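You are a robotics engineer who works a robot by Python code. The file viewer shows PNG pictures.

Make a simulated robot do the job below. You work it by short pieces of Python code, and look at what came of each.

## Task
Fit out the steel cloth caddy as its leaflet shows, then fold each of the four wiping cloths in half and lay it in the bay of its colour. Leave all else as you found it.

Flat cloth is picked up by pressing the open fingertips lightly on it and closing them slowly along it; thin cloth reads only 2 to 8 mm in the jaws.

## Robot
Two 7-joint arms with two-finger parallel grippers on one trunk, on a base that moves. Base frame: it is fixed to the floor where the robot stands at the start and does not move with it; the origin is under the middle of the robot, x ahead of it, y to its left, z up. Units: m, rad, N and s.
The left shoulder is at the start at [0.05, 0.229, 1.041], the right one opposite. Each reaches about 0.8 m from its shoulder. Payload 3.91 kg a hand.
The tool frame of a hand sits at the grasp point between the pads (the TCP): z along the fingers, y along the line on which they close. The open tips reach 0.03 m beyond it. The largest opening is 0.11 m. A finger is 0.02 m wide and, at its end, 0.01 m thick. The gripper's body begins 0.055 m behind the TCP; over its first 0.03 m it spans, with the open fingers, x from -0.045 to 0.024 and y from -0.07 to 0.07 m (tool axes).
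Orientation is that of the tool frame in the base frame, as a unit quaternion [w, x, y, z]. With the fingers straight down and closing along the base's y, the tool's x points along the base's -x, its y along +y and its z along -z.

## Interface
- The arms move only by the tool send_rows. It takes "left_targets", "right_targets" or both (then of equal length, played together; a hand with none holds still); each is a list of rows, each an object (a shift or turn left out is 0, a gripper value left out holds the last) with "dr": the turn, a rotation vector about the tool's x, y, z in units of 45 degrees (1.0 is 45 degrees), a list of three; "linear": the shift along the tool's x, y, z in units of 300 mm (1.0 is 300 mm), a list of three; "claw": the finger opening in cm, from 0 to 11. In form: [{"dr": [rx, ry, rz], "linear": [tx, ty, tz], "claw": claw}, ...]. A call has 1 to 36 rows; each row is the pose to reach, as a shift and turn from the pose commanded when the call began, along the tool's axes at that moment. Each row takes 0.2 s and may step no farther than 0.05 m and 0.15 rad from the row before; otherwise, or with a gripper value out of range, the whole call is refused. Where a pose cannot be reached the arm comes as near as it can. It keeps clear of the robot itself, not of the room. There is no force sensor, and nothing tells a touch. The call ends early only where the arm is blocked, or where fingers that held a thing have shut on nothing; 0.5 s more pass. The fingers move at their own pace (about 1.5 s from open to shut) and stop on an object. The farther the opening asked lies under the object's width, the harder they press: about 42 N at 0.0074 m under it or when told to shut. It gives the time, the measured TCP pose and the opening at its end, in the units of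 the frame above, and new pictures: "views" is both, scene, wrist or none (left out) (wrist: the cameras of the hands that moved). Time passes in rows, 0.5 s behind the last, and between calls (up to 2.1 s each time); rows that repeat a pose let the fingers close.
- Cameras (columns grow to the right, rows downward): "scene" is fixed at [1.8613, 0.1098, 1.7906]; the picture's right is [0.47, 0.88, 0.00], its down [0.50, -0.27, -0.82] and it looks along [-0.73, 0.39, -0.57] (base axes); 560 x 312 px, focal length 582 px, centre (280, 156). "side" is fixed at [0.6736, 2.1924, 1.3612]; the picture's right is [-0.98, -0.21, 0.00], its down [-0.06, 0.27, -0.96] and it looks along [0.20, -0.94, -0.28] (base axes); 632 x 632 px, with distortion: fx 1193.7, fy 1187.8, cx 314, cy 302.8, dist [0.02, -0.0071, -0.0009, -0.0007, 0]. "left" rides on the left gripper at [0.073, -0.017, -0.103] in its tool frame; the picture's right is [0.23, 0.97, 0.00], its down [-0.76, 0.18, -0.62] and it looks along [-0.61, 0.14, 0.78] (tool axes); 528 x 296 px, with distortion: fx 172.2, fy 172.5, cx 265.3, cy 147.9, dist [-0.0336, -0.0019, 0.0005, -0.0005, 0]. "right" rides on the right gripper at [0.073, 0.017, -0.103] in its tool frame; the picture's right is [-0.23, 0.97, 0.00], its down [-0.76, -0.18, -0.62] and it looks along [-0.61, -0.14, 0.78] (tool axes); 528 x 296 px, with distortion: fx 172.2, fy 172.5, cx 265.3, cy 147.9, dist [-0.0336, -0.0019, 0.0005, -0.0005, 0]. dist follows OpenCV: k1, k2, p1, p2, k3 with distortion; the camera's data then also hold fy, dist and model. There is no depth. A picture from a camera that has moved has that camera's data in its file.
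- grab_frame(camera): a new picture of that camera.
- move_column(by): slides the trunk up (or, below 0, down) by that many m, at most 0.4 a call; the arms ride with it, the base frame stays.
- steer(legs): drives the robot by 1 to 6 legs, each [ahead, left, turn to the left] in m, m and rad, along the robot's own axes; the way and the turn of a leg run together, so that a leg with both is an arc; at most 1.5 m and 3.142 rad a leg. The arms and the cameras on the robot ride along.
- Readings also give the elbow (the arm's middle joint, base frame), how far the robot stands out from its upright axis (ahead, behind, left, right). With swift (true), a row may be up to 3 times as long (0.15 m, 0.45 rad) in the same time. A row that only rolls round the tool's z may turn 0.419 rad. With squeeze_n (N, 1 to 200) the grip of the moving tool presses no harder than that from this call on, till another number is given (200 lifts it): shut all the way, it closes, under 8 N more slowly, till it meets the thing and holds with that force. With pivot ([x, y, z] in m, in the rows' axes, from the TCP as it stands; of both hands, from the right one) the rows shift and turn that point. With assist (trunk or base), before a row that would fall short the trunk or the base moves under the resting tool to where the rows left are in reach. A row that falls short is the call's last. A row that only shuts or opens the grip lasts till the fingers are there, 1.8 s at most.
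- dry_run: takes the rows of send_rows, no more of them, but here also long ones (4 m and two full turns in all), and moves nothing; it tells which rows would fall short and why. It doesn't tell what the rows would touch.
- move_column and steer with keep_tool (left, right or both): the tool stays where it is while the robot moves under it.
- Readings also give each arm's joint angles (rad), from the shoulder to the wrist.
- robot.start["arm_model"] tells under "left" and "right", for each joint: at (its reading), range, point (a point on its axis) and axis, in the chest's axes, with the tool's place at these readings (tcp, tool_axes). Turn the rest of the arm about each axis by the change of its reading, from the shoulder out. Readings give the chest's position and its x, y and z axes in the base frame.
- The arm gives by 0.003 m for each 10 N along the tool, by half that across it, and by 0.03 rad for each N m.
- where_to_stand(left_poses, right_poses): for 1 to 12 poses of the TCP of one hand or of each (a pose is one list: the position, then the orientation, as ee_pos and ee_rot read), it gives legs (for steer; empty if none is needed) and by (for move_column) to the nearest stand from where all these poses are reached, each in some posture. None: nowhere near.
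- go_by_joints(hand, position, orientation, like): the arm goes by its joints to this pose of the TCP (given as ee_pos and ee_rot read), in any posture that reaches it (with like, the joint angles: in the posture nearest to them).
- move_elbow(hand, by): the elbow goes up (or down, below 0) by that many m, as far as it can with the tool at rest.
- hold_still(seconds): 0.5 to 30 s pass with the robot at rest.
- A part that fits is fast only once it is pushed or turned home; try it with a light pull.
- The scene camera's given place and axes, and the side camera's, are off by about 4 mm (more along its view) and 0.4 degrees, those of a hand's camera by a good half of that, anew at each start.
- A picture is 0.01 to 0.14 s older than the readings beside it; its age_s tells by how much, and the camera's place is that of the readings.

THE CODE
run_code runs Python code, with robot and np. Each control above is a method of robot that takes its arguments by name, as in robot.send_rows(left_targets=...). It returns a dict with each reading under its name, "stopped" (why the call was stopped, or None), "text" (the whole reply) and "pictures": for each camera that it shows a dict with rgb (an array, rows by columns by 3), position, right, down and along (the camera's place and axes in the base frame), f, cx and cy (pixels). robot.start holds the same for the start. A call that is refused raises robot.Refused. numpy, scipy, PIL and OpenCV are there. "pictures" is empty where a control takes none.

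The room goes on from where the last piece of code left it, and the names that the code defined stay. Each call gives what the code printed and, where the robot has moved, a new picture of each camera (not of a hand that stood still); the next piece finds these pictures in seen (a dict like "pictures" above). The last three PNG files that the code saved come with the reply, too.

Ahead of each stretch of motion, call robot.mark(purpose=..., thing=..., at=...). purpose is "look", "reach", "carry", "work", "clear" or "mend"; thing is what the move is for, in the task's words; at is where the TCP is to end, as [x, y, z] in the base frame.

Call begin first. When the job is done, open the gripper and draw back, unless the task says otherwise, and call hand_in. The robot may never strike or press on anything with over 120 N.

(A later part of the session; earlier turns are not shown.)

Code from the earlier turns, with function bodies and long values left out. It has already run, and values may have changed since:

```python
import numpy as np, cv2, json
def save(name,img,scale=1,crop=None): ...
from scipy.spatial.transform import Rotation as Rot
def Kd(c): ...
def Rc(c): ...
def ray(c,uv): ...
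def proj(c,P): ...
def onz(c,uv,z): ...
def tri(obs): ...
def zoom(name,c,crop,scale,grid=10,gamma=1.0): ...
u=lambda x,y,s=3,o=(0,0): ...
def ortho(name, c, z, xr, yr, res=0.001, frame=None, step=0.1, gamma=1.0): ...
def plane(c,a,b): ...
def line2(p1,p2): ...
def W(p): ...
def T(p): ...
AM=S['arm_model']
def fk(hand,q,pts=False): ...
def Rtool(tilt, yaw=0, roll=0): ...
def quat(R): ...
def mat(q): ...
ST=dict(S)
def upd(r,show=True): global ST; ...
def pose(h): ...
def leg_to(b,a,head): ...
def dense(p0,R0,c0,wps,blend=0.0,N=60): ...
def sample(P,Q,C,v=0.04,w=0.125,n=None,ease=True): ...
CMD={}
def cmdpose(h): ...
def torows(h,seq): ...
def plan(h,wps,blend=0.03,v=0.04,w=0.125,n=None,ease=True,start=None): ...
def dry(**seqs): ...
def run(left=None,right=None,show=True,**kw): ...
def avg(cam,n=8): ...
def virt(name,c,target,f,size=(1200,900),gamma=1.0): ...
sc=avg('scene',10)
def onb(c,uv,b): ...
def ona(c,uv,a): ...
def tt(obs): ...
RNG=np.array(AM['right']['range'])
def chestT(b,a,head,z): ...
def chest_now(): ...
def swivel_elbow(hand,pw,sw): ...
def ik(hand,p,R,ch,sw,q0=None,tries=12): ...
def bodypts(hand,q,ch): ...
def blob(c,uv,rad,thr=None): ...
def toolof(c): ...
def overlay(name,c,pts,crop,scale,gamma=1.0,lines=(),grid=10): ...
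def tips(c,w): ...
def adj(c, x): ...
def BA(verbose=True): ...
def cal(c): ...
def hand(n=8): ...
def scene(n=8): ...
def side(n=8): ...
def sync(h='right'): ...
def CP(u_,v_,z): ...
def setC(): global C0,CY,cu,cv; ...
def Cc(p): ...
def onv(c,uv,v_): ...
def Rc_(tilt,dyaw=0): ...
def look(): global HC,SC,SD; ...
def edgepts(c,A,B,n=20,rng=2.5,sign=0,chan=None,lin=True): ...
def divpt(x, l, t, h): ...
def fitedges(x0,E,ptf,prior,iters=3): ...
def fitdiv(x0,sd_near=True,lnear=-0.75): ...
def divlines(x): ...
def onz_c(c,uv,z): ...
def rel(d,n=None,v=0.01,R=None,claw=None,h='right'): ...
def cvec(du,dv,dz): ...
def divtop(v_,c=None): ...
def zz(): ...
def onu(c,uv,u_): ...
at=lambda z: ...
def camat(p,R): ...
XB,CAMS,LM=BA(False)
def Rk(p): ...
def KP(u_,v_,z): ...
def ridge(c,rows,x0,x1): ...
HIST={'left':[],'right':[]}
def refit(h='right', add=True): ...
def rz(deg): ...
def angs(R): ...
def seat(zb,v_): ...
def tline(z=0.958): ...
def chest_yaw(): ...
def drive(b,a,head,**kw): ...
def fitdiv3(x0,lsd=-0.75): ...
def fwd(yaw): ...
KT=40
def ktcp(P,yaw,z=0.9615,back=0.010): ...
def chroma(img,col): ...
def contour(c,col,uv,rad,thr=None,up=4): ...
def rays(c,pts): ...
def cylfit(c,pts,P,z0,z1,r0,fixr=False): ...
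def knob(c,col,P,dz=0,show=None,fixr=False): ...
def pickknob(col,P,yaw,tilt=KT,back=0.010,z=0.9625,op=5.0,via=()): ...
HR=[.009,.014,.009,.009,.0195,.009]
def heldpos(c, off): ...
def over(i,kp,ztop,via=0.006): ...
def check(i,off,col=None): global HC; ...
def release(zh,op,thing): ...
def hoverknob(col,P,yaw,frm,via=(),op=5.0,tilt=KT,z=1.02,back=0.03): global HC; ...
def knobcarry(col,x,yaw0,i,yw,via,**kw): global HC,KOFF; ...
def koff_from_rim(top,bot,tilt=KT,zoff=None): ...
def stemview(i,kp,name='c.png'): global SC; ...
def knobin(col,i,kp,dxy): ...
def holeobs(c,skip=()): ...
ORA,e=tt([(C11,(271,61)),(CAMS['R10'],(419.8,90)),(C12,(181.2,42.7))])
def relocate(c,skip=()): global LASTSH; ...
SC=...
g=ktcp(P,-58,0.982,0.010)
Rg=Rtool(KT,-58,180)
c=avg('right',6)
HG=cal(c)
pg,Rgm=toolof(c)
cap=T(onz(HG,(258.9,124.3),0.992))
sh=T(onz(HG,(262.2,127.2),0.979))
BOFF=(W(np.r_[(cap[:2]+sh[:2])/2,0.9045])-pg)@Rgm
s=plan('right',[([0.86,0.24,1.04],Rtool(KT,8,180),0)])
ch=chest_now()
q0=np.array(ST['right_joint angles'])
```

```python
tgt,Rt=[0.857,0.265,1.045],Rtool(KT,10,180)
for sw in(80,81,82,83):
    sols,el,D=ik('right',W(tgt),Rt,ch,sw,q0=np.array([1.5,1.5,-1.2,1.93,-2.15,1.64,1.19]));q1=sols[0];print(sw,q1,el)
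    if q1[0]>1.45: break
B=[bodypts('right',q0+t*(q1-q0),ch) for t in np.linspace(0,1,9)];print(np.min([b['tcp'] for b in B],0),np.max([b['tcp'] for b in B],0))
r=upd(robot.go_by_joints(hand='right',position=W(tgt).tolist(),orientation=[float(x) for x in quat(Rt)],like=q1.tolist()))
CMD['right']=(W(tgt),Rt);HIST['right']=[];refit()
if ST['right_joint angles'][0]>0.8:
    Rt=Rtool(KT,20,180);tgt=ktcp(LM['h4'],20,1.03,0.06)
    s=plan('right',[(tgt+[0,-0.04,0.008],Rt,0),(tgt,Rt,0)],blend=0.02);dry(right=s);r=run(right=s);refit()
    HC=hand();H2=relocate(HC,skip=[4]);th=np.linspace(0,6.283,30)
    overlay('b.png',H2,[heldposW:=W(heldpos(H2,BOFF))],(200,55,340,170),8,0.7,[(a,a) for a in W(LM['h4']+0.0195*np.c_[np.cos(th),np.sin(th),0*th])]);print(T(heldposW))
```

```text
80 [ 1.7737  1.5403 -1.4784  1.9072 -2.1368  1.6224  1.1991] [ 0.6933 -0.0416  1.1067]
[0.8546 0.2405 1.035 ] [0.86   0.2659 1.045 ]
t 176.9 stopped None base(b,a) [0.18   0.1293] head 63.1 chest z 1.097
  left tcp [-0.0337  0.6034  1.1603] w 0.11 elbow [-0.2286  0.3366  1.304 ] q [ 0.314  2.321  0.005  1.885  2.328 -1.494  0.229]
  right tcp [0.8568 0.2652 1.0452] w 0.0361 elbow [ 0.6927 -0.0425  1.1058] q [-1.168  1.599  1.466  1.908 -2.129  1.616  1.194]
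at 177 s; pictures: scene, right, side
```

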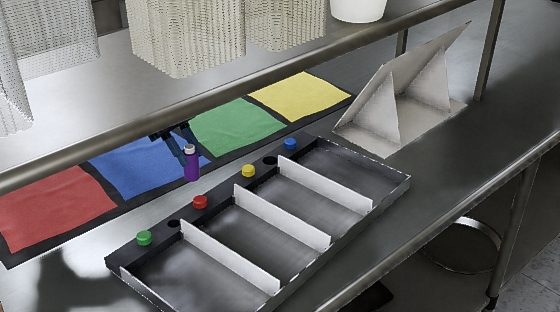

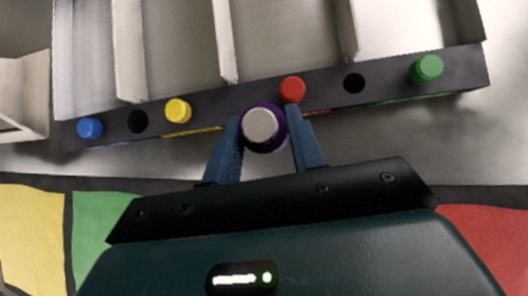

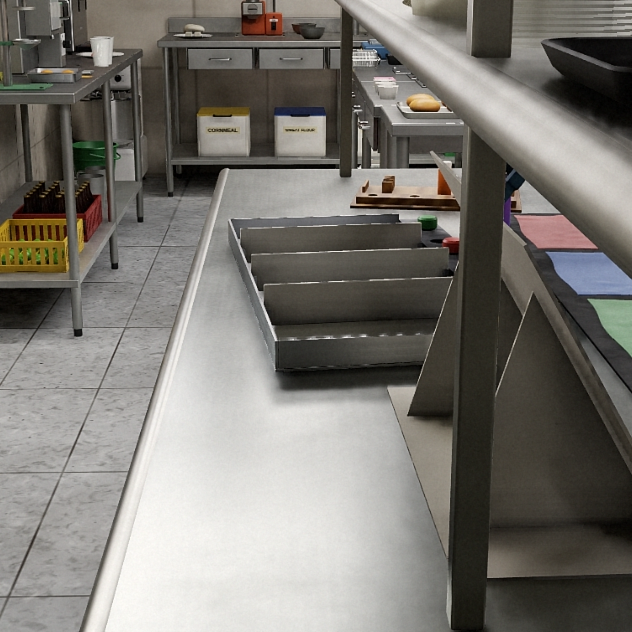

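```python
print(r['text'])
ch=chest_now();q0=np.array(ST['right_joint angles'])
for z in(1.03,0.984):
  for yw in(20,35):
    tg=ktcp(LM['h4'],yw,z,0.01);Rt=Rtool(KT,yw,180)
    for sw in(95,105,115):
        sols,el,D=ik('right',W(tg),Rt,ch,sw,q0=q0);b=bodypts('right',sols[0],ch);print(z,yw,sw,sols[0],b['el'],round(D,3))
Rt=Rtool(KT,20,180);tgt=ktcp(LM['h4'],20,1.03,0.06)
s=plan('right',[(tgt+[0,-0.04,0.008],Rt,0),(tgt,Rt,0)],blend=0.02);d_=dry(right=s)
```

```text
t: 176.9
left_ee_pos: [-0.1716, 0.5795, 1.1603]
left_ee_rot: [0.069, -0.616, 0.783, 0.056]
left_gripper_width: 0.11
left_joint angles: [0.314, 2.321, 0.005, 1.885, 2.328, -1.494, 0.229]
left_elbow: [-0.2999, 0.275, 1.304]
right_ee_pos: [0.7728, 0.4552, 1.0452]
right_ee_rot: [-0.072, 0.919, 0.193, 0.335]
right_gripper_width: 0.0361
right_joint angles: [-1.168, 1.599, 1.466, 1.908, -2.129, 1.616, 1.194]
right_elbow: [0.6839, 0.118, 1.1058]
trunk travel left (down, up): [-0.32, 0.183]
robot x, y, heading: [0.1454, 0.1672, 1.333]
stands out: [0.46, 0.3, 0.53, 0.6]
chest position: [0.1426, 0.1664, 1.097]
chest axes: [[0.2301, 0.9732, -0.0001], [-0.9732, 0.2301, 0.0001], [0.0001, 0.0001, 1.0]]
1.03 20 95 [-1.1519  2.2698  1.1165  1.2076 -1.9071  1.2149  1.1517] [0.6949 0.1476 1.1756] 0.526
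1.03 20 105 [-1.1463  2.2762  1.1041  1.2015 -1.8982  1.2109  1.1515] [0.6942 0.1489 1.177 ] 0.526
1.03 20 115 [-1.0252  2.3298  0.8688  1.2015 -1.7664  1.1142  1.1797] [0.6849 0.1528 1.2023] 0.526
1.03 35 95 [-1.1519  2.1713  1.1567  1.2628 -1.8437  1.0862  0.867 ] [0.703  0.1198 1.1669] 0.517
1.03 35 105 [-1.0845  2.1938  1.0394  1.2595 -1.7877  1.0428  0.8784] [0.6997 0.1213 1.179 ] 0.517
1.03 35 115 [-0.9525  2.2554  0.7922  1.2595 -1.6579  0.9397  0.8973] [0.6902 0.1259 1.2054] 0.517
0.984 20 95 [-1.1519  2.2773  0.9634  1.2462 -1.8911  1.0919  1.2487] [0.6951 0.1492 1.1734] 0.521
0.984 20 105 [-1.1519  2.2833  0.9597  1.2392 -1.8858  1.091   1.2471] [0.6945 0.1509 1.1738] 0.521
0.984 20 115 [-1.1201  2.305   0.8939  1.2325 -1.8471  1.0638  1.2546] [0.6915 0.1543 1.1811] 0.521
0.984 35 95 [-1.1519  2.1742  1.0072  1.2989 -1.8461  0.9572  0.9559] [0.7035 0.1202 1.1643] 0.512
0.984 35 105 [-1.1519  2.1802  1.0042  1.292  -1.841   0.9568  0.9541] [0.7031 0.1219 1.1648] 0.512
0.984 35 115 [-1.0542  2.2269  0.8247  1.2896 -1.7541  0.8832  0.9747] [0.6971 0.1274 1.1842] 0.512
{'right': 7} every row is in reach
at 177 s; pictures: scene, side
```

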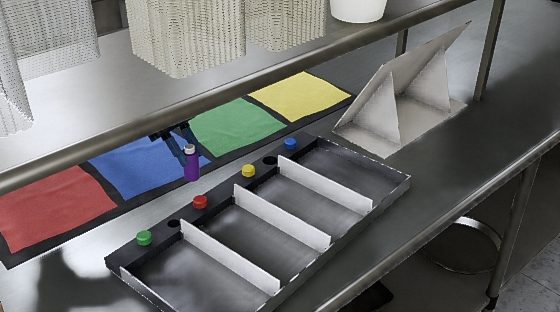

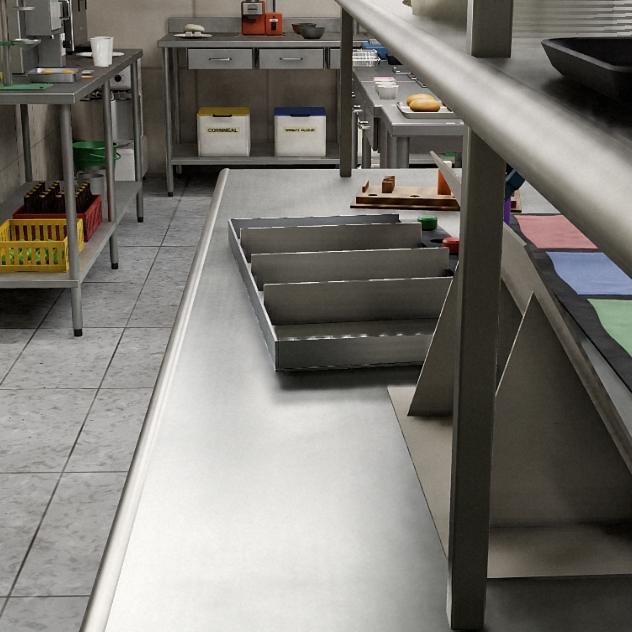

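```python
for tgt,Rt in [([0.85,0.33,1.06],Rtool(KT,14,180)),([0.845,0.38,1.065],Rtool(KT,17,180)),([0.84,0.44,1.06],Rtool(KT,20,180))]:
  for sw in(55,65,75):
    sols,el,D=ik('right',W(tgt),Rt,ch,sw,q0=np.array([1.0,1.2,-0.8,1.7,-2.2,1.64,1.19]));q1=sols[0]
    B=[bodypts('right',q0+t*(q1-q0),ch) for t in np.linspace(0,1,13)]
    print(tgt,sw,q1.round(2),el.round(3),'\n   tcp',np.min([b['tcp'] for b in B],0),np.max([b['tcp'] for b in B],0),'wr z',round(max(b['wr'][2] for b in B),3),'el',round(min(b['el'][2] for b in B),3))
```

```text
[0.85, 0.33, 1.06] 55 [ 0.94  1.12 -0.37  1.78 -2.45  1.9   0.96] [0.707 0.058 1.029] 
   tcp [0.85   0.1972 1.0137] [0.8909 0.33   1.06  ] wr z 1.206 el 1.014
[0.85, 0.33, 1.06] 65 [ 1.11  1.24 -0.64  1.78 -2.32  1.81  1.06] [0.711 0.037 1.062] 
   tcp [0.85   0.2183 1.0175] [0.8831 0.33   1.06  ] wr z 1.206 el 1.042
[0.85, 0.33, 1.06] 75 [ 1.48  1.33 -1.11  1.78 -2.19  1.7   1.15] [0.711 0.021 1.097] 
   tcp [0.85   0.2348 1.0155] [0.875 0.33  1.06 ] wr z 1.206 el 1.065
[0.845, 0.38, 1.065] 55 [ 1.12  1.02 -0.56  1.67 -2.48  1.87  0.94] [0.708 0.099 1.038] 
   tcp [0.845  0.1911 0.9897] [0.9002 0.38   1.065 ] wr z 1.211 el 1.002
[0.845, 0.38, 1.065] 65 [ 1.29  1.12 -0.82  1.67 -2.34  1.78  1.04] [0.713 0.08  1.069] 
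   tcp [0.845  0.209  0.9926] [0.8923 0.38   1.065 ] wr z 1.211 el 1.026
[0.845, 0.38, 1.065] 75 [ 1.56  1.19 -1.19  1.67 -2.21  1.68  1.13] [0.715 0.064 1.102] 
   tcp [0.845  0.2252 0.9889] [0.8842 0.38   1.065 ] wr z 1.211 el 1.044
[0.84, 0.44, 1.06] 55 [ 1.24  0.89 -0.69  1.51 -2.53  1.8   0.92] [0.701 0.146 1.044] 
   tcp [0.84   0.1792 0.9522] [0.913 0.44  1.06 ] wr z 1.206 el 0.984
[0.84, 0.44, 1.06] 65 [ 1.38  0.97 -0.93  1.51 -2.38  1.73  1.02] [0.708 0.129 1.073] 
   tcp [0.84   0.1964 0.9541] [0.9048 0.44   1.06  ] wr z 1.206 el 1.002
[0.84, 0.44, 1.06] 75 [ 1.57  1.02 -1.22  1.51 -2.25  1.64  1.1 ] [0.712 0.116 1.104] 
   tcp [0.84   0.2112 0.9501] [0.8967 0.44   1.06  ] wr z 1.206 el 1.018
at 177 s; pictures: none, as the robot has not moved
```

```python
robot.mark(purpose='mend',thing='purple bottle',at=W([0.86,0.222,1.04]).tolist())
r=run(right=plan('right',[([0.86,0.222,1.04],Rtool(KT,8,180),0)],v=0.02))
r=upd(robot.move_elbow(hand='right',by=-0.045));print(r['text'][:200])
```

```text
t 178.9 stopped None base(b,a) [0.18   0.1293] head 63.1 chest z 1.0969
  left tcp [-0.0337  0.6034  1.1602] w 0.11 elbow [-0.2286  0.3366  1.304 ] q [ 0.314  2.321  0.005  1.885  2.328 -1.494  0.229]
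  right tcp [0.8592 0.2246 1.0407] w 0.0361 elbow [ 0.6812 -0.0699  1.0879] q [-0.942  1.489  1.281  1.96  -2.152  1.66   1.152]
  err right [-0.7945  2.563   0.7   ] mm [-0.3057  0.3021 -0.2081] deg
t 180.7 stopped None base(b,a) [0.18   0.1293] head 63.1 chest z 1.0964
  left tcp [-0.0337  0.6034  1.1604] w 0.11 elbow [-0.2287  0.3369  1.303 ] q [ 0.314  2.321  0.007  1.883  2.328 -1.496  0.227]
  right tcp [0.859  0.2241 1.0406] w 0.0361 elbow [ 0.6849 -0.0541  1.0501] q [-0.08   1.393  0.524  1.962 -2.257  1.778  1.068]
t: 180.7
left_ee_pos: [-0.1716, 0.5795, 1.1604]
left_ee_rot: [0.069, -0.616, 0.783, 0.056]
left_gripper_width: 0.11
left_joint angles: [0.314, 2.321, 0.007, 1.883, 2.328, -1.496, 0.227]
left_elbow: [-
at 181 s; pictures: scene, right, side
```

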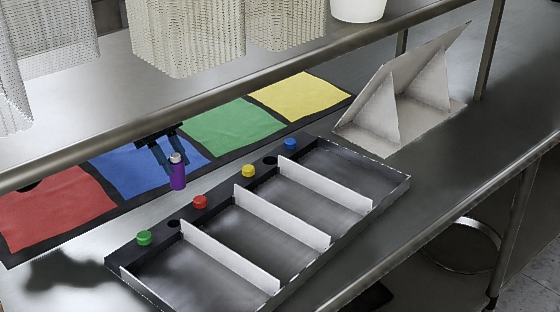

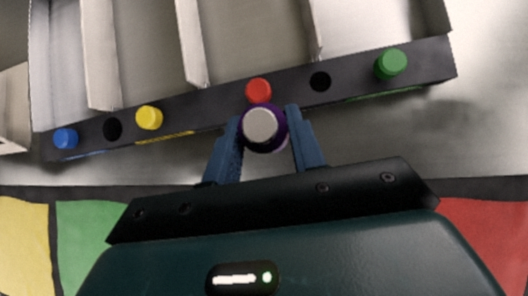

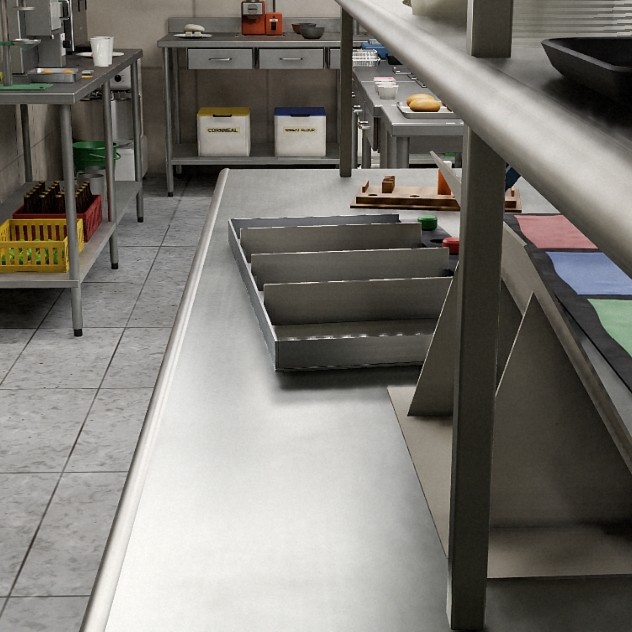

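```python
CMD.pop('right');refit()
robot.mark(purpose='carry',thing='purple bottle',at=W(ktcp(LM['h4'],20,0.984)).tolist())
r=run(right=plan('right',[([0.855,0.33,1.036],Rtool(KT,13,180),0)],v=0.03));refit()
q=ST['right_joint angles']
if q[0]>0.3 and q[1]<1.45:
    Rt=Rtool(KT,20,180);tgt=ktcp(LM['h4'],20,1.028,0.06)
    s=plan('right',[(tgt,Rt,0)],v=0.035);r=run(right=s);refit()
    HC=hand();H2=relocate(HC,skip=[4]);th=np.linspace(0,6.283,30);bp=heldpos(H2,BOFF);print(bp)
    overlay('b.png',H2,[W(bp)],(200,55,340,170),8,0.7,[(a,a) for a in W(LM['h4']+0.0195*np.c_[np.cos(th),np.sin(th),0*th])])
```

```text
t 182.1 stopped None base(b,a) [0.18   0.1293] head 63.1 chest z 1.0964
  left tcp [-0.0337  0.6033  1.1604] w 0.11 elbow [-0.2287  0.3365  1.3039] q [ 0.314  2.321  0.007  1.883  2.328 -1.496  0.227]
  right tcp [0.8539 0.3304 1.0363] w 0.0361 elbow [0.6863 0.0075 1.2101] q [-0.408  1.984  0.401  1.792 -1.906  1.271  1.393]
  err right [-1.0842  0.4191  0.3   ] mm [-0.0967 -0.3585 -0.0085] deg
at 182 s; pictures: scene, right, side
```

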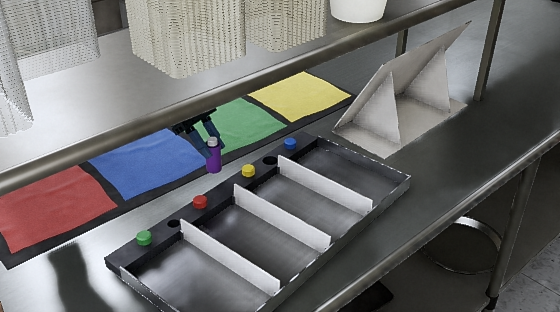

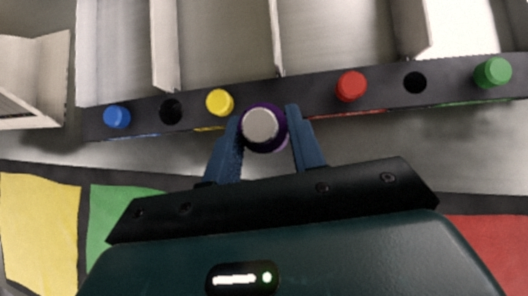

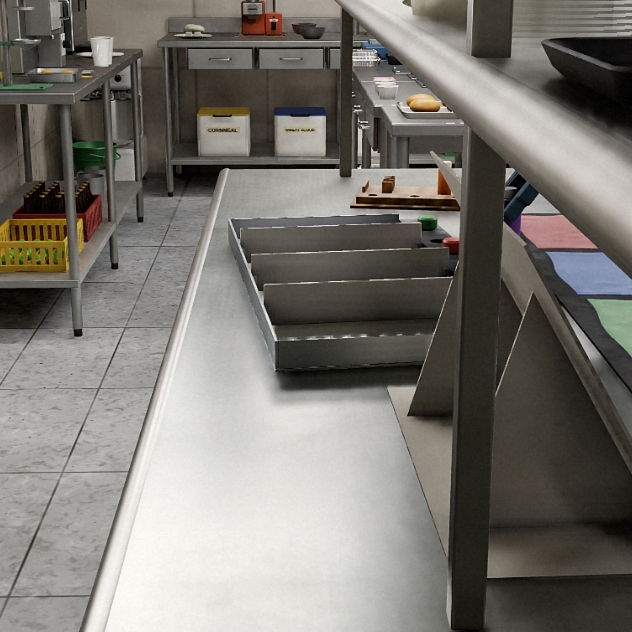

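```python
def jac(hand,q):
    p,R,o=fk(hand,q,True);J=np.array([np.r_[np.cross(ax,p-pt),ax] for pt,ax in o]).T;return p,R,J,o
def simrows(hand,q,seq,ch=None,Wt=np.ones(7),kc=0.0,sub=8,qref=None):
    ch=ch or chest_now();q=np.array(q,float);out=[];mid=RNG.mean(1) if qref is None else qref
    p0,R0_=fk(hand,q);p0=ch[0]+ch[1]@p0;R0_=ch[1]@R0_
    for p1,R1,_ in seq:
        rv_=Rot.from_matrix(R0_.T@R1).as_rotvec()
        for t in np.arange(1,sub+1)/sub:
            pc=ch[1].T@(p0+t*(p1-p0)-ch[0]);Rc2=ch[1].T@R0_@Rot.from_rotvec(rv_*t).as_matrix()
            for it in range(2):
                p,R,J,o=jac(hand,q);e=np.r_[pc-p,Rot.from_matrix(Rc2@R.T).as_rotvec()];w=1/np.array(Wt,float)
                for k in range(3):
                    Ji=(w[:,None]*J.T)@np.linalg.inv(J@(w[:,None]*J.T)+1e-6*np.eye(6))
                    dq=Ji@e+(np.eye(7)-Ji@J)@(w*(kc/sub/2)*(mid-q));qn=q+dq;bad=(qn<RNG[:,0])|(qn>RNG[:,1])
                    if not bad.any(): break
                    w[bad]=1e-6
                q=np.clip(qn,RNG[:,0],RNG[:,1])
        p0,R0_=p1,R1;out.append(q.copy())
    return out
ch=chest_now()
tests=[([-0.08,1.393,0.524,1.962,-2.257,1.778,1.068],[([0.855,0.33,1.036],Rtool(KT,13,180),0)],[-0.408,1.984,0.401,1.792,-1.906,1.271,1.393]),
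([-1.019,0.915,1.688,2.072,-2.344,1.932,0.983],[([0.86,0.24,1.04],Rtool(KT,8,180),0)],[-0.843,1.534,1.148,1.937,-2.154,1.641,1.189]),
([1.511,2.545,-1.548,1.948,-2.218,1.677,1.738],[([0.774,-0.22,1.02],Rtool(KT,-72,180),0),([0.80,-0.12,1.028],Rtool(KT,-50,180),0),([0.84,0.15,1.028],Rtool(KT,-5,180),0),([0.8594,0.3908,1.0056],Rtool(KT,15,180),0)],[1.396,1.176,-1.18,1.635,-2.288,1.569,1.201]),
([1.887,2.325,-1.515,1.417,-2.321,1.307,0.775],[([0.926,-0.247,1.022],Rtool(KT,-35,180),0),([0.88,0.0,1.03],Rtool(KT,-10,180),0),([0.8413,0.5459,1.0042],Rtool(KT,25,180),0)],[1.676,0.747,-1.588,1.127,-2.14,1.314,1.112])]
for q0,wp,q1 in tests:
    p,R=fk('right',q0);s=plan('right',wp,start=(ch[0]+ch[1]@p,ch[1]@R,0))
    print('real',np.array(q1))
    for kc in(0,0.05,0.2): print('  kc',kc,simrows('right',q0,s,ch,kc=kc,sub=4)[-1].round(3))
SCn=scene();d=np.abs(SCn['rgb'].astype(int)-sc['rgb'])[:70].mean(2);print('shelf things changed',(d>40).sum())
zoom('a.png',SCn,(0,0,400,200),4,0)
```

```text
real [-0.408  1.984  0.401  1.792 -1.906  1.271  1.393]
  kc 0 [-0.422  1.97   0.424  1.789 -1.91   1.283  1.385]
  kc 0.05 [-0.368  2.027  0.324  1.789 -1.867  1.223  1.406]
  kc 0.2 [-0.301  2.168  0.146  1.789 -1.769  1.079  1.445]
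real [-0.843  1.534  1.148  1.937 -2.154  1.641  1.189]
  kc 0 [-1.044  1.535  1.353  1.939 -2.147  1.637  1.189]
  kc 0.05 [-0.604  1.526  0.927  1.939 -2.161  1.654  1.178]
  kc 0.2 [-0.028  1.472  0.4    1.939 -2.21   1.71   1.138]
real [ 1.396  1.176 -1.18   1.635 -2.288  1.569  1.201]
  kc 0 [ 1.39   1.173 -1.163  1.635 -2.291  1.58   1.197]
  kc 0.05 [ 1.028  1.043 -0.637  1.635 -2.498  1.725  1.041]
  kc 0.2 [-0.55   2.466  0.088  1.635 -1.585  0.788  1.515]
real [ 1.676  0.747 -1.588  1.127 -2.14   1.314  1.112]
  kc 0 [ 1.685  0.746 -1.595  1.129 -2.134  1.316  1.109]
  kc 0.05 [ 1.359  0.671 -0.959  1.129 -2.522  1.511  0.924]
  kc 0.2 [-1.033  2.566  0.665  1.129 -1.573  0.946  1.227]
shelf things changed 363
at 182 s; pictures: a.png
```

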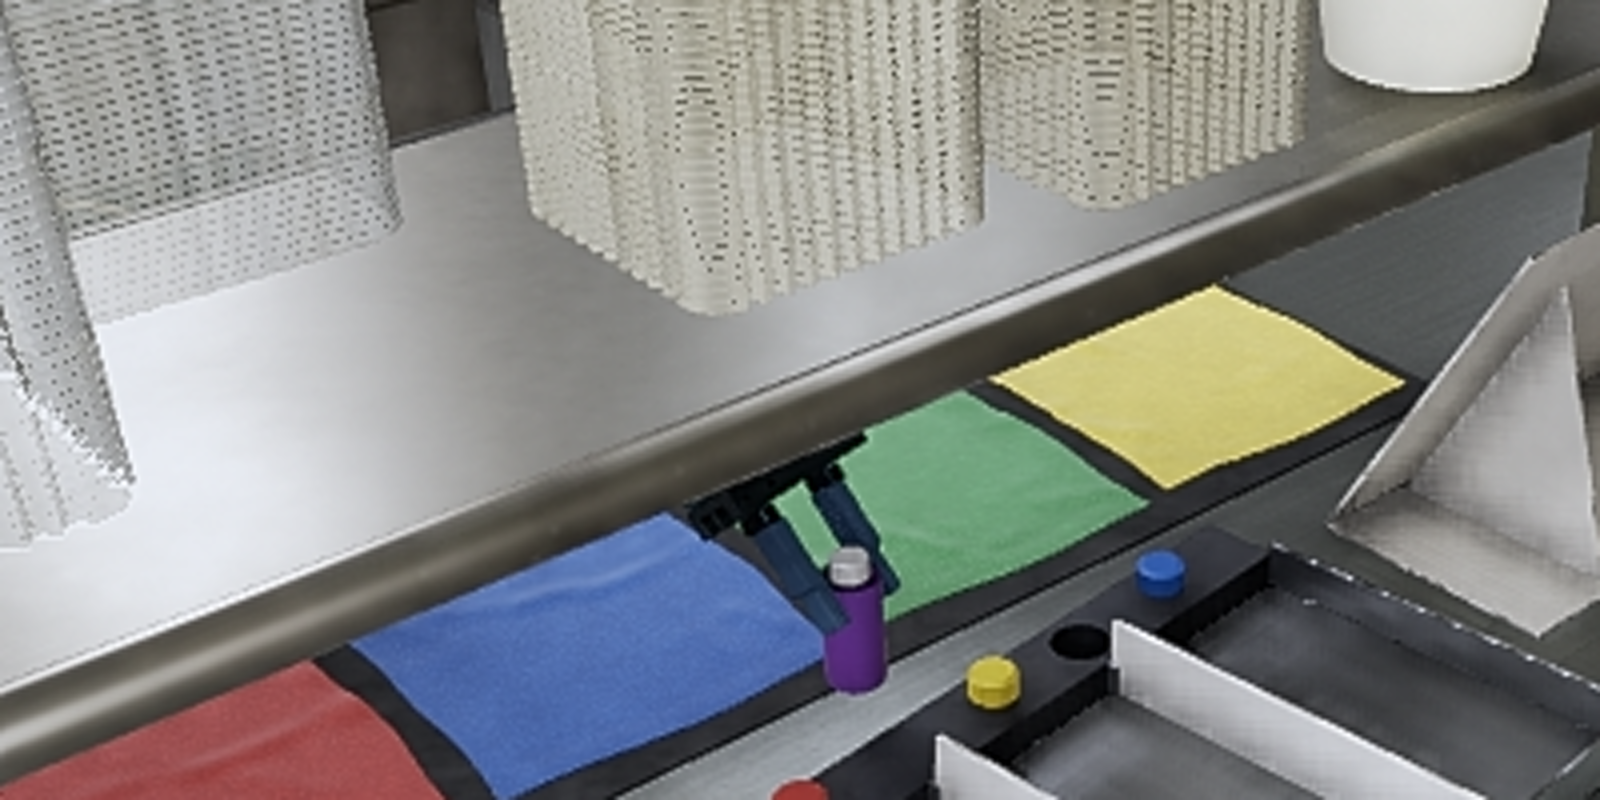

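```python
def predict(seq,hand='right',q=None,ch=None,show=True,kc=0.008):
    ch=ch or chest_now();q=np.array(ST[hand+'_joint angles']) if q is None else q
    Q=simrows(hand,q,seq,ch,kc=kc,sub=3);B=[bodypts(hand,x,ch) for x in Q];E=np.array([b['el'] for b in B]);Wr=np.array([b['wr'] for b in B])
    err=max(np.linalg.norm(b['tcp']-T(s[0])) for b,s in zip(B,seq))
    lip=lambda X,r:(np.hypot(X[:,0]-0.70,X[:,2]-1.28)-0.022-r).min()
    marg=np.minimum(np.array(Q)-RNG[:,0],RNG[:,1]-np.array(Q)).min(0)
    if show: print('pred q',Q[-1].round(2),'elbow z %.3f..%.3f end'%(E[:,2].min(),E[:,2].max()),E[-1].round(3),'lip clear el %.3f wr %.3f'%(lip(E,.05),lip(Wr,.045)),'wr z max %.3f'%Wr[:,2].max(),'err %.4f'%err,'limit margin',marg.round(2))
    return Q
q0=np.array(ST['right_joint angles']);p0,R0_=CMD['right']
Rt=Rtool(KT,20,180);wp=[(ktcp(LM['h4'],20,1.028,0.06),Rt,0),(ktcp(LM['h4'],20,1.02,0.01),Rt,0),(ktcp(LM['h4'],20,0.984,0.01),Rt,0)]
s=plan('right',wp)
for dz in(0,-0.04,-0.07):
    c2=(ch[0]+[0,0,dz],ch[1])
    for sw in(85,92):
        sols,el,D=ik('right',p0,R0_,c2,sw,q0=np.array([-1.1,1.9,1.2,1.8,-2.1,1.5,1.2]));print(dz,sw,sols[0].round(2),el.round(3));predict(s,q=sols[0],ch=c2)
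```

```text
0 85 [-1.15  1.78  1.36  1.79 -2.12  1.54  1.26] [0.708 0.009 1.121]
pred q [-1.15  2.29  0.95  1.23 -1.88  1.09  1.25] elbow z 1.133..1.177 end [0.694 0.152 1.174] lip clear el 0.031 wr 0.038 wr z max 1.180 err 0.0001 limit margin [0.   0.28 1.23 0.76 0.76 0.49 1.7 ]
0 92 [-0.85  1.81  1.    1.79 -2.06  1.48  1.3 ] [0.704 0.006 1.148]
pred q [-1.14  2.29  0.94  1.23 -1.87  1.08  1.25] elbow z 1.158..1.191 end [0.694 0.153 1.176] lip clear el 0.017 wr 0.038 wr z max 1.180 err 0.0001 limit margin [0.01 0.27 1.58 0.76 0.82 0.56 1.66]
-0.04 85 [-1.01  1.82  1.31  1.75 -2.06  1.6   1.21] [0.706 0.014 1.103]
pred q [-1.15  2.28  1.09  1.21 -1.9   1.2   1.16] elbow z 1.109..1.138 end [0.695 0.149 1.136] lip clear el 0.071 wr 0.038 wr z max 1.180 err 0.0001 limit margin [0.   0.29 1.27 0.8  0.81 0.43 1.76]
-0.04 92 [-0.7   1.86  0.93  1.75 -1.98  1.52  1.25] [0.7   0.009 1.128]
pred q [-1.04  2.32  0.89  1.21 -1.79  1.12  1.19] elbow z 1.139..1.174 end [0.687 0.152 1.157] lip clear el 0.035 wr 0.038 wr z max 1.180 err 0.0001 limit margin [0.11 0.24 1.64 0.8  0.9  0.53 1.71]
-0.07 85 [-0.89  1.86  1.24  1.7  -2.01  1.63  1.18] [0.704 0.018 1.089]
pred q [-1.11  2.29  1.12  1.18 -1.88  1.25  1.11] elbow z 1.096..1.127 end [0.692 0.15  1.114] lip clear el 0.081 wr 0.038 wr z max 1.180 err 0.0001 limit margin [0.04 0.27 1.35 0.84 0.87 0.4  1.8 ]
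-0.07 92 [-0.63  1.9   0.91  1.7  -1.93  1.55  1.21] [0.697 0.012 1.113]
pred q [-0.99  2.34  0.88  1.18 -1.73  1.15  1.14] elbow z 1.124..1.157 end [0.682 0.153 1.141] lip clear el 0.052 wr 0.038 wr z max 1.180 err 0.0001 limit margin [0.16 0.22 1.65 0.84 0.96 0.5  1.76]
at 182 s; pictures: none, as the robot has not moved
```

```python
robot.mark(purpose='mend',thing='purple bottle',at=p0.tolist())
r=upd(robot.move_elbow(hand='right',by=-0.085));CMD.pop('right');refit()
robot.mark(purpose='carry',thing='purple bottle',at=W(ktcp(LM['h4'],20,0.984)).tolist())
s=plan('right',wp[:1],v=0.03);Q=predict(s);dry(right=s)
if bodypts('right',Q[-1],chest_now())['el'][2]<1.195:
    r=run(right=s);refit()
    HC=hand();H2=relocate(HC,skip=[4]);th=np.linspace(0,6.283,30);bp=heldpos(H2,BOFF);print(bp)
    overlay('b.png',H2,[W(bp)],(200,55,340,170),8,0.7,[(a,a) for a in W(LM['h4']+0.0195*np.c_[np.cos(th),np.sin(th),0*th])])
```

```text
t 183.8 stopped None base(b,a) [0.18   0.1293] head 63.1 chest z 1.0968
  left tcp [-0.0337  0.6034  1.1603] w 0.11 elbow [-0.2287  0.3365  1.3039] q [ 0.314  2.32   0.005  1.885  2.328 -1.494  0.229]
  right tcp [0.8549 0.3302 1.036 ] w 0.0361 elbow [0.7066 0.0076 1.13  ] q [-1.11   1.785  1.307  1.791 -2.11   1.531  1.267]
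pred q [-1.15  2.18  1.19  1.46 -2.    1.34  1.29] elbow z 1.135..1.169 end [0.702 0.123 1.169] lip clear el 0.039 wr 0.038 wr z max 1.180 err 0.0001 limit margin [0.01 0.38 1.28 0.75 0.76 0.49 1.7 ]
{'right': 6} every row is in reach
t 185.4 stopped None base(b,a) [0.18   0.1293] head 63.1 chest z 1.0969
  left tcp [-0.0337  0.6034  1.1603] w 0.11 elbow [-0.2287  0.3365  1.3039] q [ 0.314  2.321  0.005  1.885  2.327 -1.494  0.229]
  right tcp [0.8382 0.4652 1.0279] w 0.0361 elbow [0.6893 0.1258 1.207 ] q [-0.953  2.253  0.876  1.461 -1.857  1.206  1.344]
  err right [-0.7317  1.0095 -0.1   ] mm [0.143  0.0702 0.2729] deg
[0.8467 0.4691 0.9489]
at 185 s; pictures: scene, right, side, b.png
```

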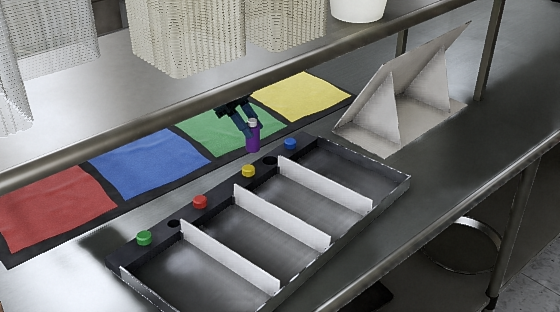

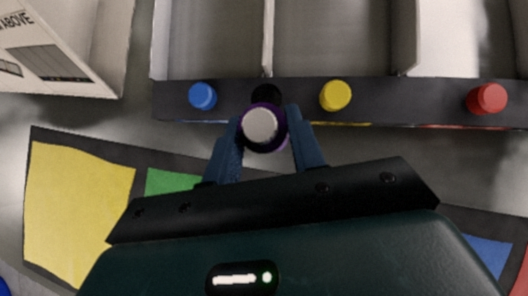

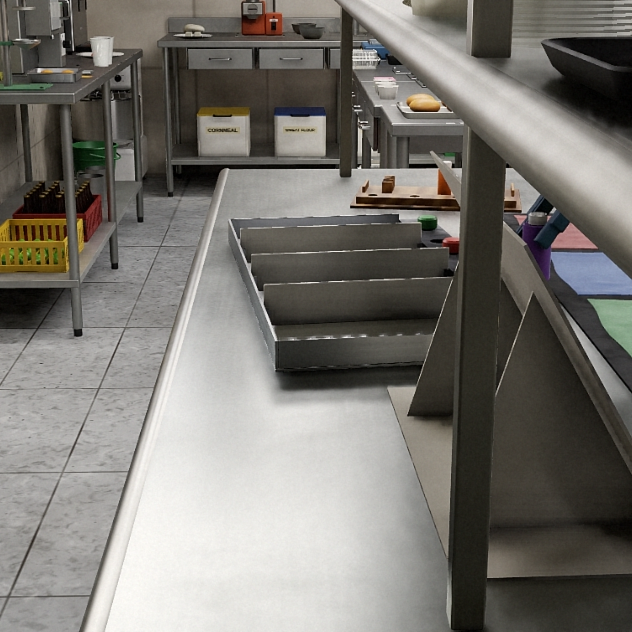

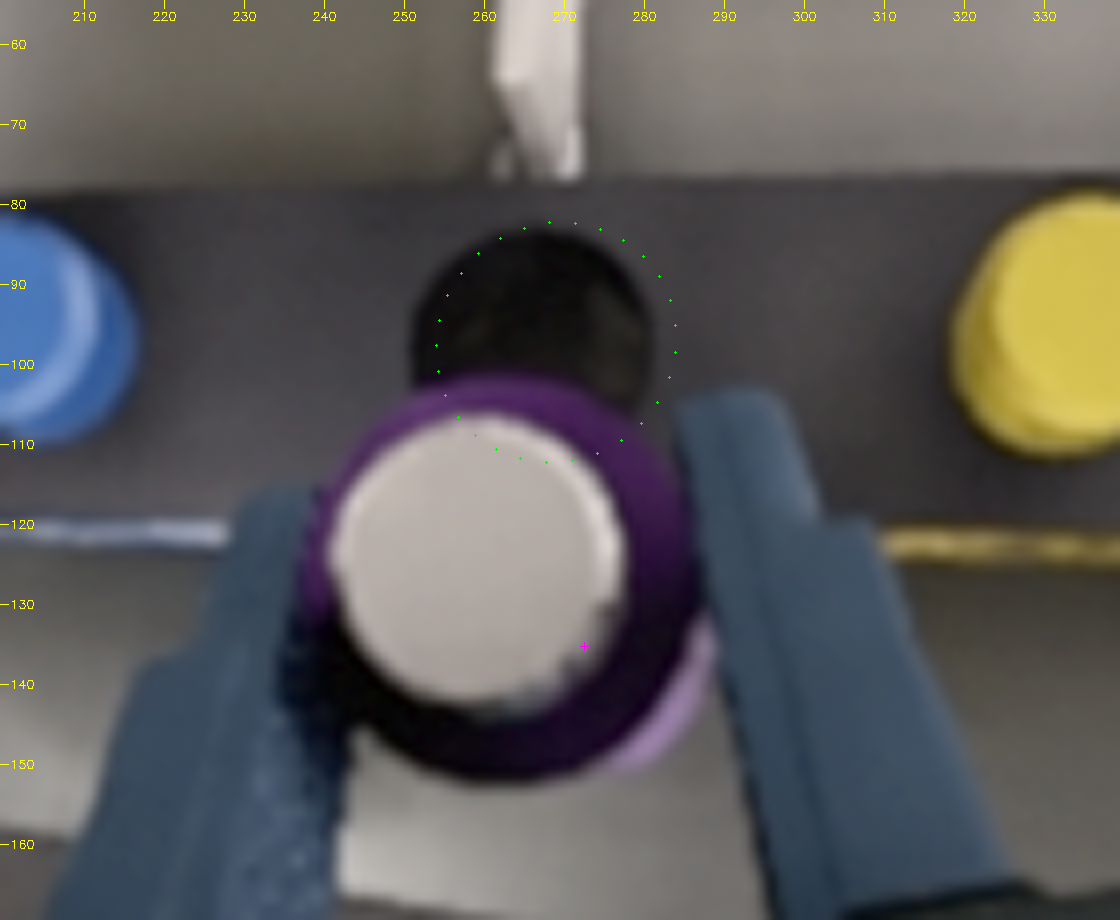

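```python
RNG0=np.array(AM['right']['range']);RNG=RNG0.copy();RNG[0,0]=-0.955
hseen=T(onz(HC,(266.1,98.0),0.9298));LASTSH=np.r_[(LM['h4']-hseen)[:2],0];print('shift',LASTSH)
H2=relocate(HC,skip=[4]);bp=heldpos(H2,BOFF);print(bp)
def toolfor(off,P,R):  # told TCP (table) that puts a held point at true place P
    return np.asarray(P)-LASTSH-T(R@off)
for yw in(20,35,45):
    Rt=Rtool(KT,yw,180);e=toolfor(BOFF,np.r_[LM['h4'][:2],0.936],Rt)
    s=plan('right',[(e+[0,0,0.01],Rt,0),(e,Rt,0)],blend=0.006,v=0.02,w=0.1);predict(s+plan('right',[(e-[0,0,0.03],Rt,0)],start=s[-1]))
Rt=Rtool(KT,42,180);e=toolfor(BOFF,np.r_[LM['h4'][:2],0.936],Rt)
s=plan('right',[(e+[0,0,0.01],Rt,0),(e,Rt,0)],blend=0.006,v=0.02,w=0.1);dry(right=s);r=run(right=s)
look();H2=relocate(HC,skip=[4]);bp=heldpos(H2,BOFF);print(bp-LM['h4'])
def botview(i,bp,rad):
    uv=proj(SC,W(LM['h%d'%i]))[0].round().astype(int);th=np.linspace(0,6.283,30);cir=np.c_[np.cos(th),np.sin(th),0*th]
    overlay('c.png',SC,[],(uv[0]-22,uv[1]-40,uv[0]+22,uv[1]+12),17,0.7,[(a,a) for a in W(bp+rad*cir)]+[(a,a,(255,0,0)) for a in W(LM['h%d'%i]+HR[i]*cir)],grid=5)
botview(4,bp,0.018)
for n,i in(('blue',5),('yellow',3)):
    try: print(n,knob(H2,n,LM['h%d'%i],0.002),LM['h%d'%i])
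    except Exception as ex: print(n,ex)
```

```text
shift [ 0.0001 -0.0038  0.    ]
[0.8478 0.4656 0.9499]
pred q [-0.95  2.47  0.48  1.22 -1.57  0.86  1.29] elbow z 1.208..1.226 end [0.665 0.179 1.226] lip clear el -0.009 wr 0.044 wr z max 1.173 err 0.0001 limit margin [0.   0.09 1.71 1.09 1.03 0.83 1.68]
pred q [-0.95  2.32  0.59  1.28 -1.61  0.77  0.99] elbow z 1.206..1.211 end [0.684 0.142 1.211] lip clear el -0.001 wr 0.045 wr z max 1.173 err 0.0001 limit margin [0.   0.24 1.7  1.08 1.02 0.84 1.72]
pred q [-0.95  2.26  0.62  1.28 -1.52  0.7   0.72] elbow z 1.200..1.206 end [0.691 0.125 1.203] lip clear el 0.003 wr 0.044 wr z max 1.173 err 0.0001 limit margin [0.   0.31 1.7  1.06 1.02 0.84 1.71]
{'right': 6} every row is in reach
t 187.1 stopped None base(b,a) [0.18   0.1293] head 63.1 chest z 1.0972
  left tcp [-0.0336  0.6034  1.1606] w 0.11 elbow [-0.2287  0.3365  1.3039] q [ 0.314  2.32   0.005  1.887  2.327 -1.494  0.229]
  right tcp [0.8882 0.481  1.0135] w 0.0361 elbow [0.6916 0.1221 1.2031] q [-0.951  2.241  0.737  1.265 -1.583  0.829  0.764]
  err right [ 0.9319 -0.6936 -0.088 ] mm [ 0.0271  0.0682 -0.4008] deg
[0.0001 0.     0.0055]
blue (array([0.8828, 0.5651, 0.0165]), 0.75) [0.8847 0.5653 0.9305]
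yellow (array([0.9083, 0.4038, 0.0138]), 0.5904761904761905) [0.9059 0.4038 0.93  ]
at 187 s; pictures: scene, right, side, c.png
```

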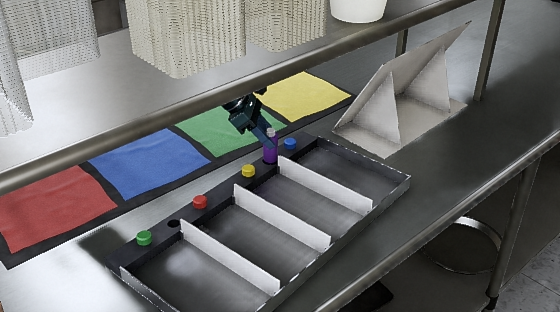

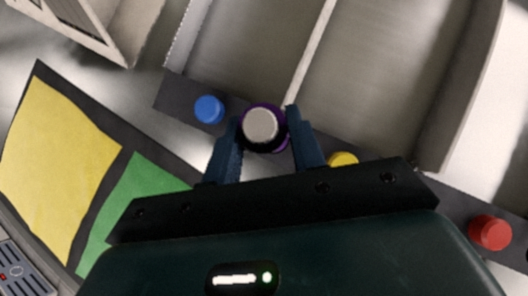

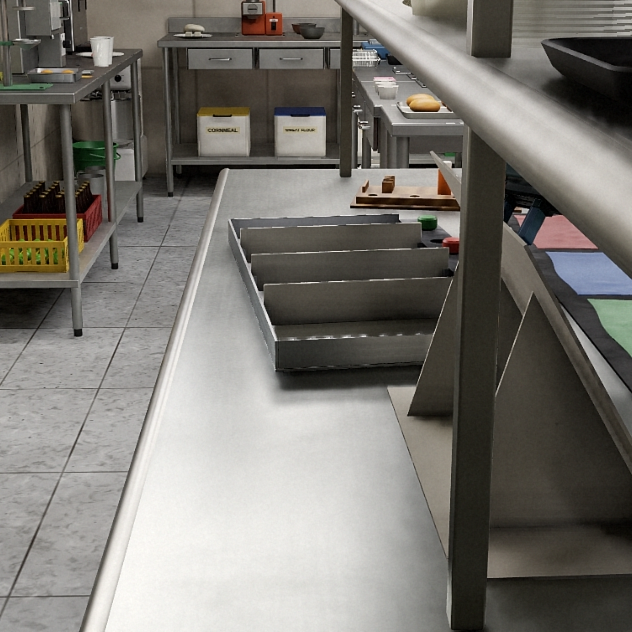

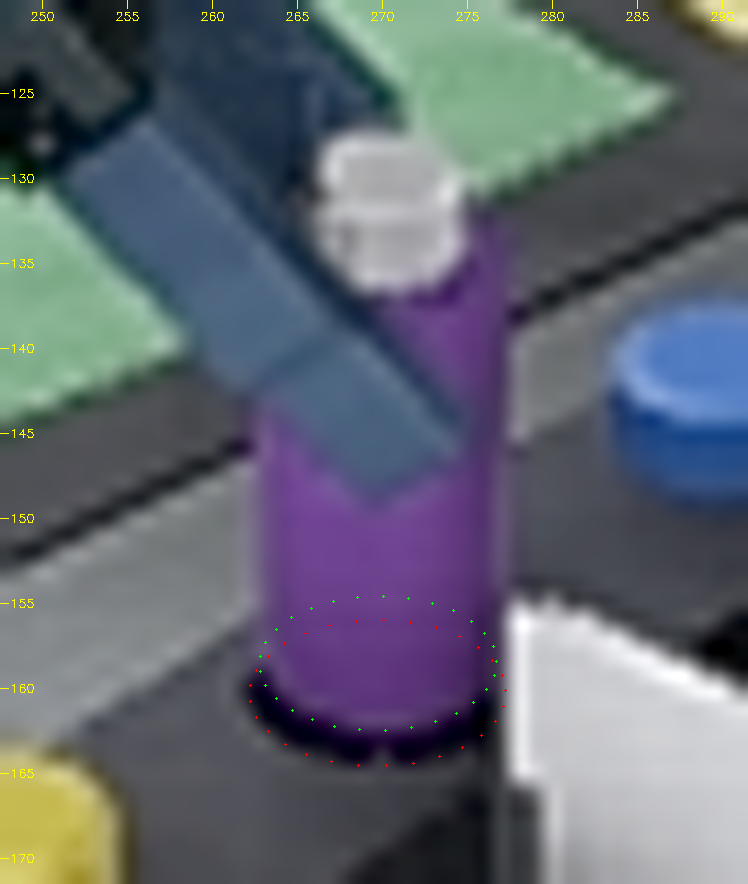

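```python
def botin(thing,bp,dxy):
    robot.mark(purpose='work',thing=thing,at=(CMD['right'][0]+[0,0,0.906-bp[2]]).tolist())
    z0=ST['right_ee_pos'][2]
    r=run(right=rel([dxy[0],dxy[1],0.924-bp[2]],n=3),show=False);print(zz())
    if zz()[0]-zz()[1]>0.0013: print('NOT IN');return None
    r=run(right=rel([0,0,0.906-0.924-0.003],n=4),show=False);zb=bp[2]+ST['right_ee_pos'][2]-z0;print('pressed',zz(),'base',zb,r['stopped'],T(ST['right_elbow']))
    return ST['right_ee_pos'][2] if abs(zb-0.906)<0.0025 else None
zh=botin('purple bottle',bp,[0.0002,0.0002])
SC=scene();botview(4,bp,0.018)
ch=chest_now();p,R=CMD['right'];p=T(p)
for dz in(0,0.05):
  for yw in(-20,-40):
    hov=ktcp(ORA,yw,1.02,0.05);Rh=Rtool(KT,yw,180)
    s=plan('right',[(p+[0,0,0.035]-0.035*fwd(42),R,6),([0.84,0.3,1.04],Rtool(KT,25,180),6),([0.86,0.0,1.035],Rtool(KT,-5,180),5),(hov,Rh,5),(ktcp(ORA,yw,0.972,0.01),Rh,5)],blend=0.02)
    print(dz,yw);predict(s,ch=(ch[0]+[0,0,dz],ch[1]))
```

```text
(1.0028, 1.0024)
pressed (0.9848, 0.9814) base 0.9065130346214119 None [0.691  0.1275 1.2028]
0 -20
pred q [-0.59  0.74  1.95  1.52 -2.64  1.64 -0.06] elbow z 0.916..1.221 end [ 0.547 -0.142  0.922] lip clear el -0.012 wr 0.032 wr z max 1.185 err 0.0001 limit margin [0.06 0.33 0.55 0.42 0.22 0.   1.9 ]
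0 -40
pred q [-0.59  0.76  1.82  1.56 -2.85  1.67  0.33] elbow z 0.923..1.221 end [ 0.552 -0.141  0.925] lip clear el -0.012 wr 0.032 wr z max 1.185 err 0.0001 limit margin [0.06 0.33 0.7  0.42 0.01 0.   1.9 ]
0.05 -20
pred q [ 2.38  2.54 -1.34  1.52 -2.46  1.42  0.09] elbow z 0.971..1.329 end [ 0.498 -0.169  0.974] lip clear el -0.057 wr 0.032 wr z max 1.185 err 0.0001 limit margin [0.   0.   1.09 0.38 0.4  0.35 1.59]
0.05 -40
pred q [ 2.    2.52 -1.55  1.56 -2.42  1.33  0.78] elbow z 1.048..1.328 end [ 0.481 -0.213  1.048] lip clear el -0.057 wr 0.032 wr z max 1.185 err 0.0001 limit margin [0.   0.   1.02 0.38 0.44 0.49 1.6 ]
at 189 s; pictures: scene, right, side, c.png
```

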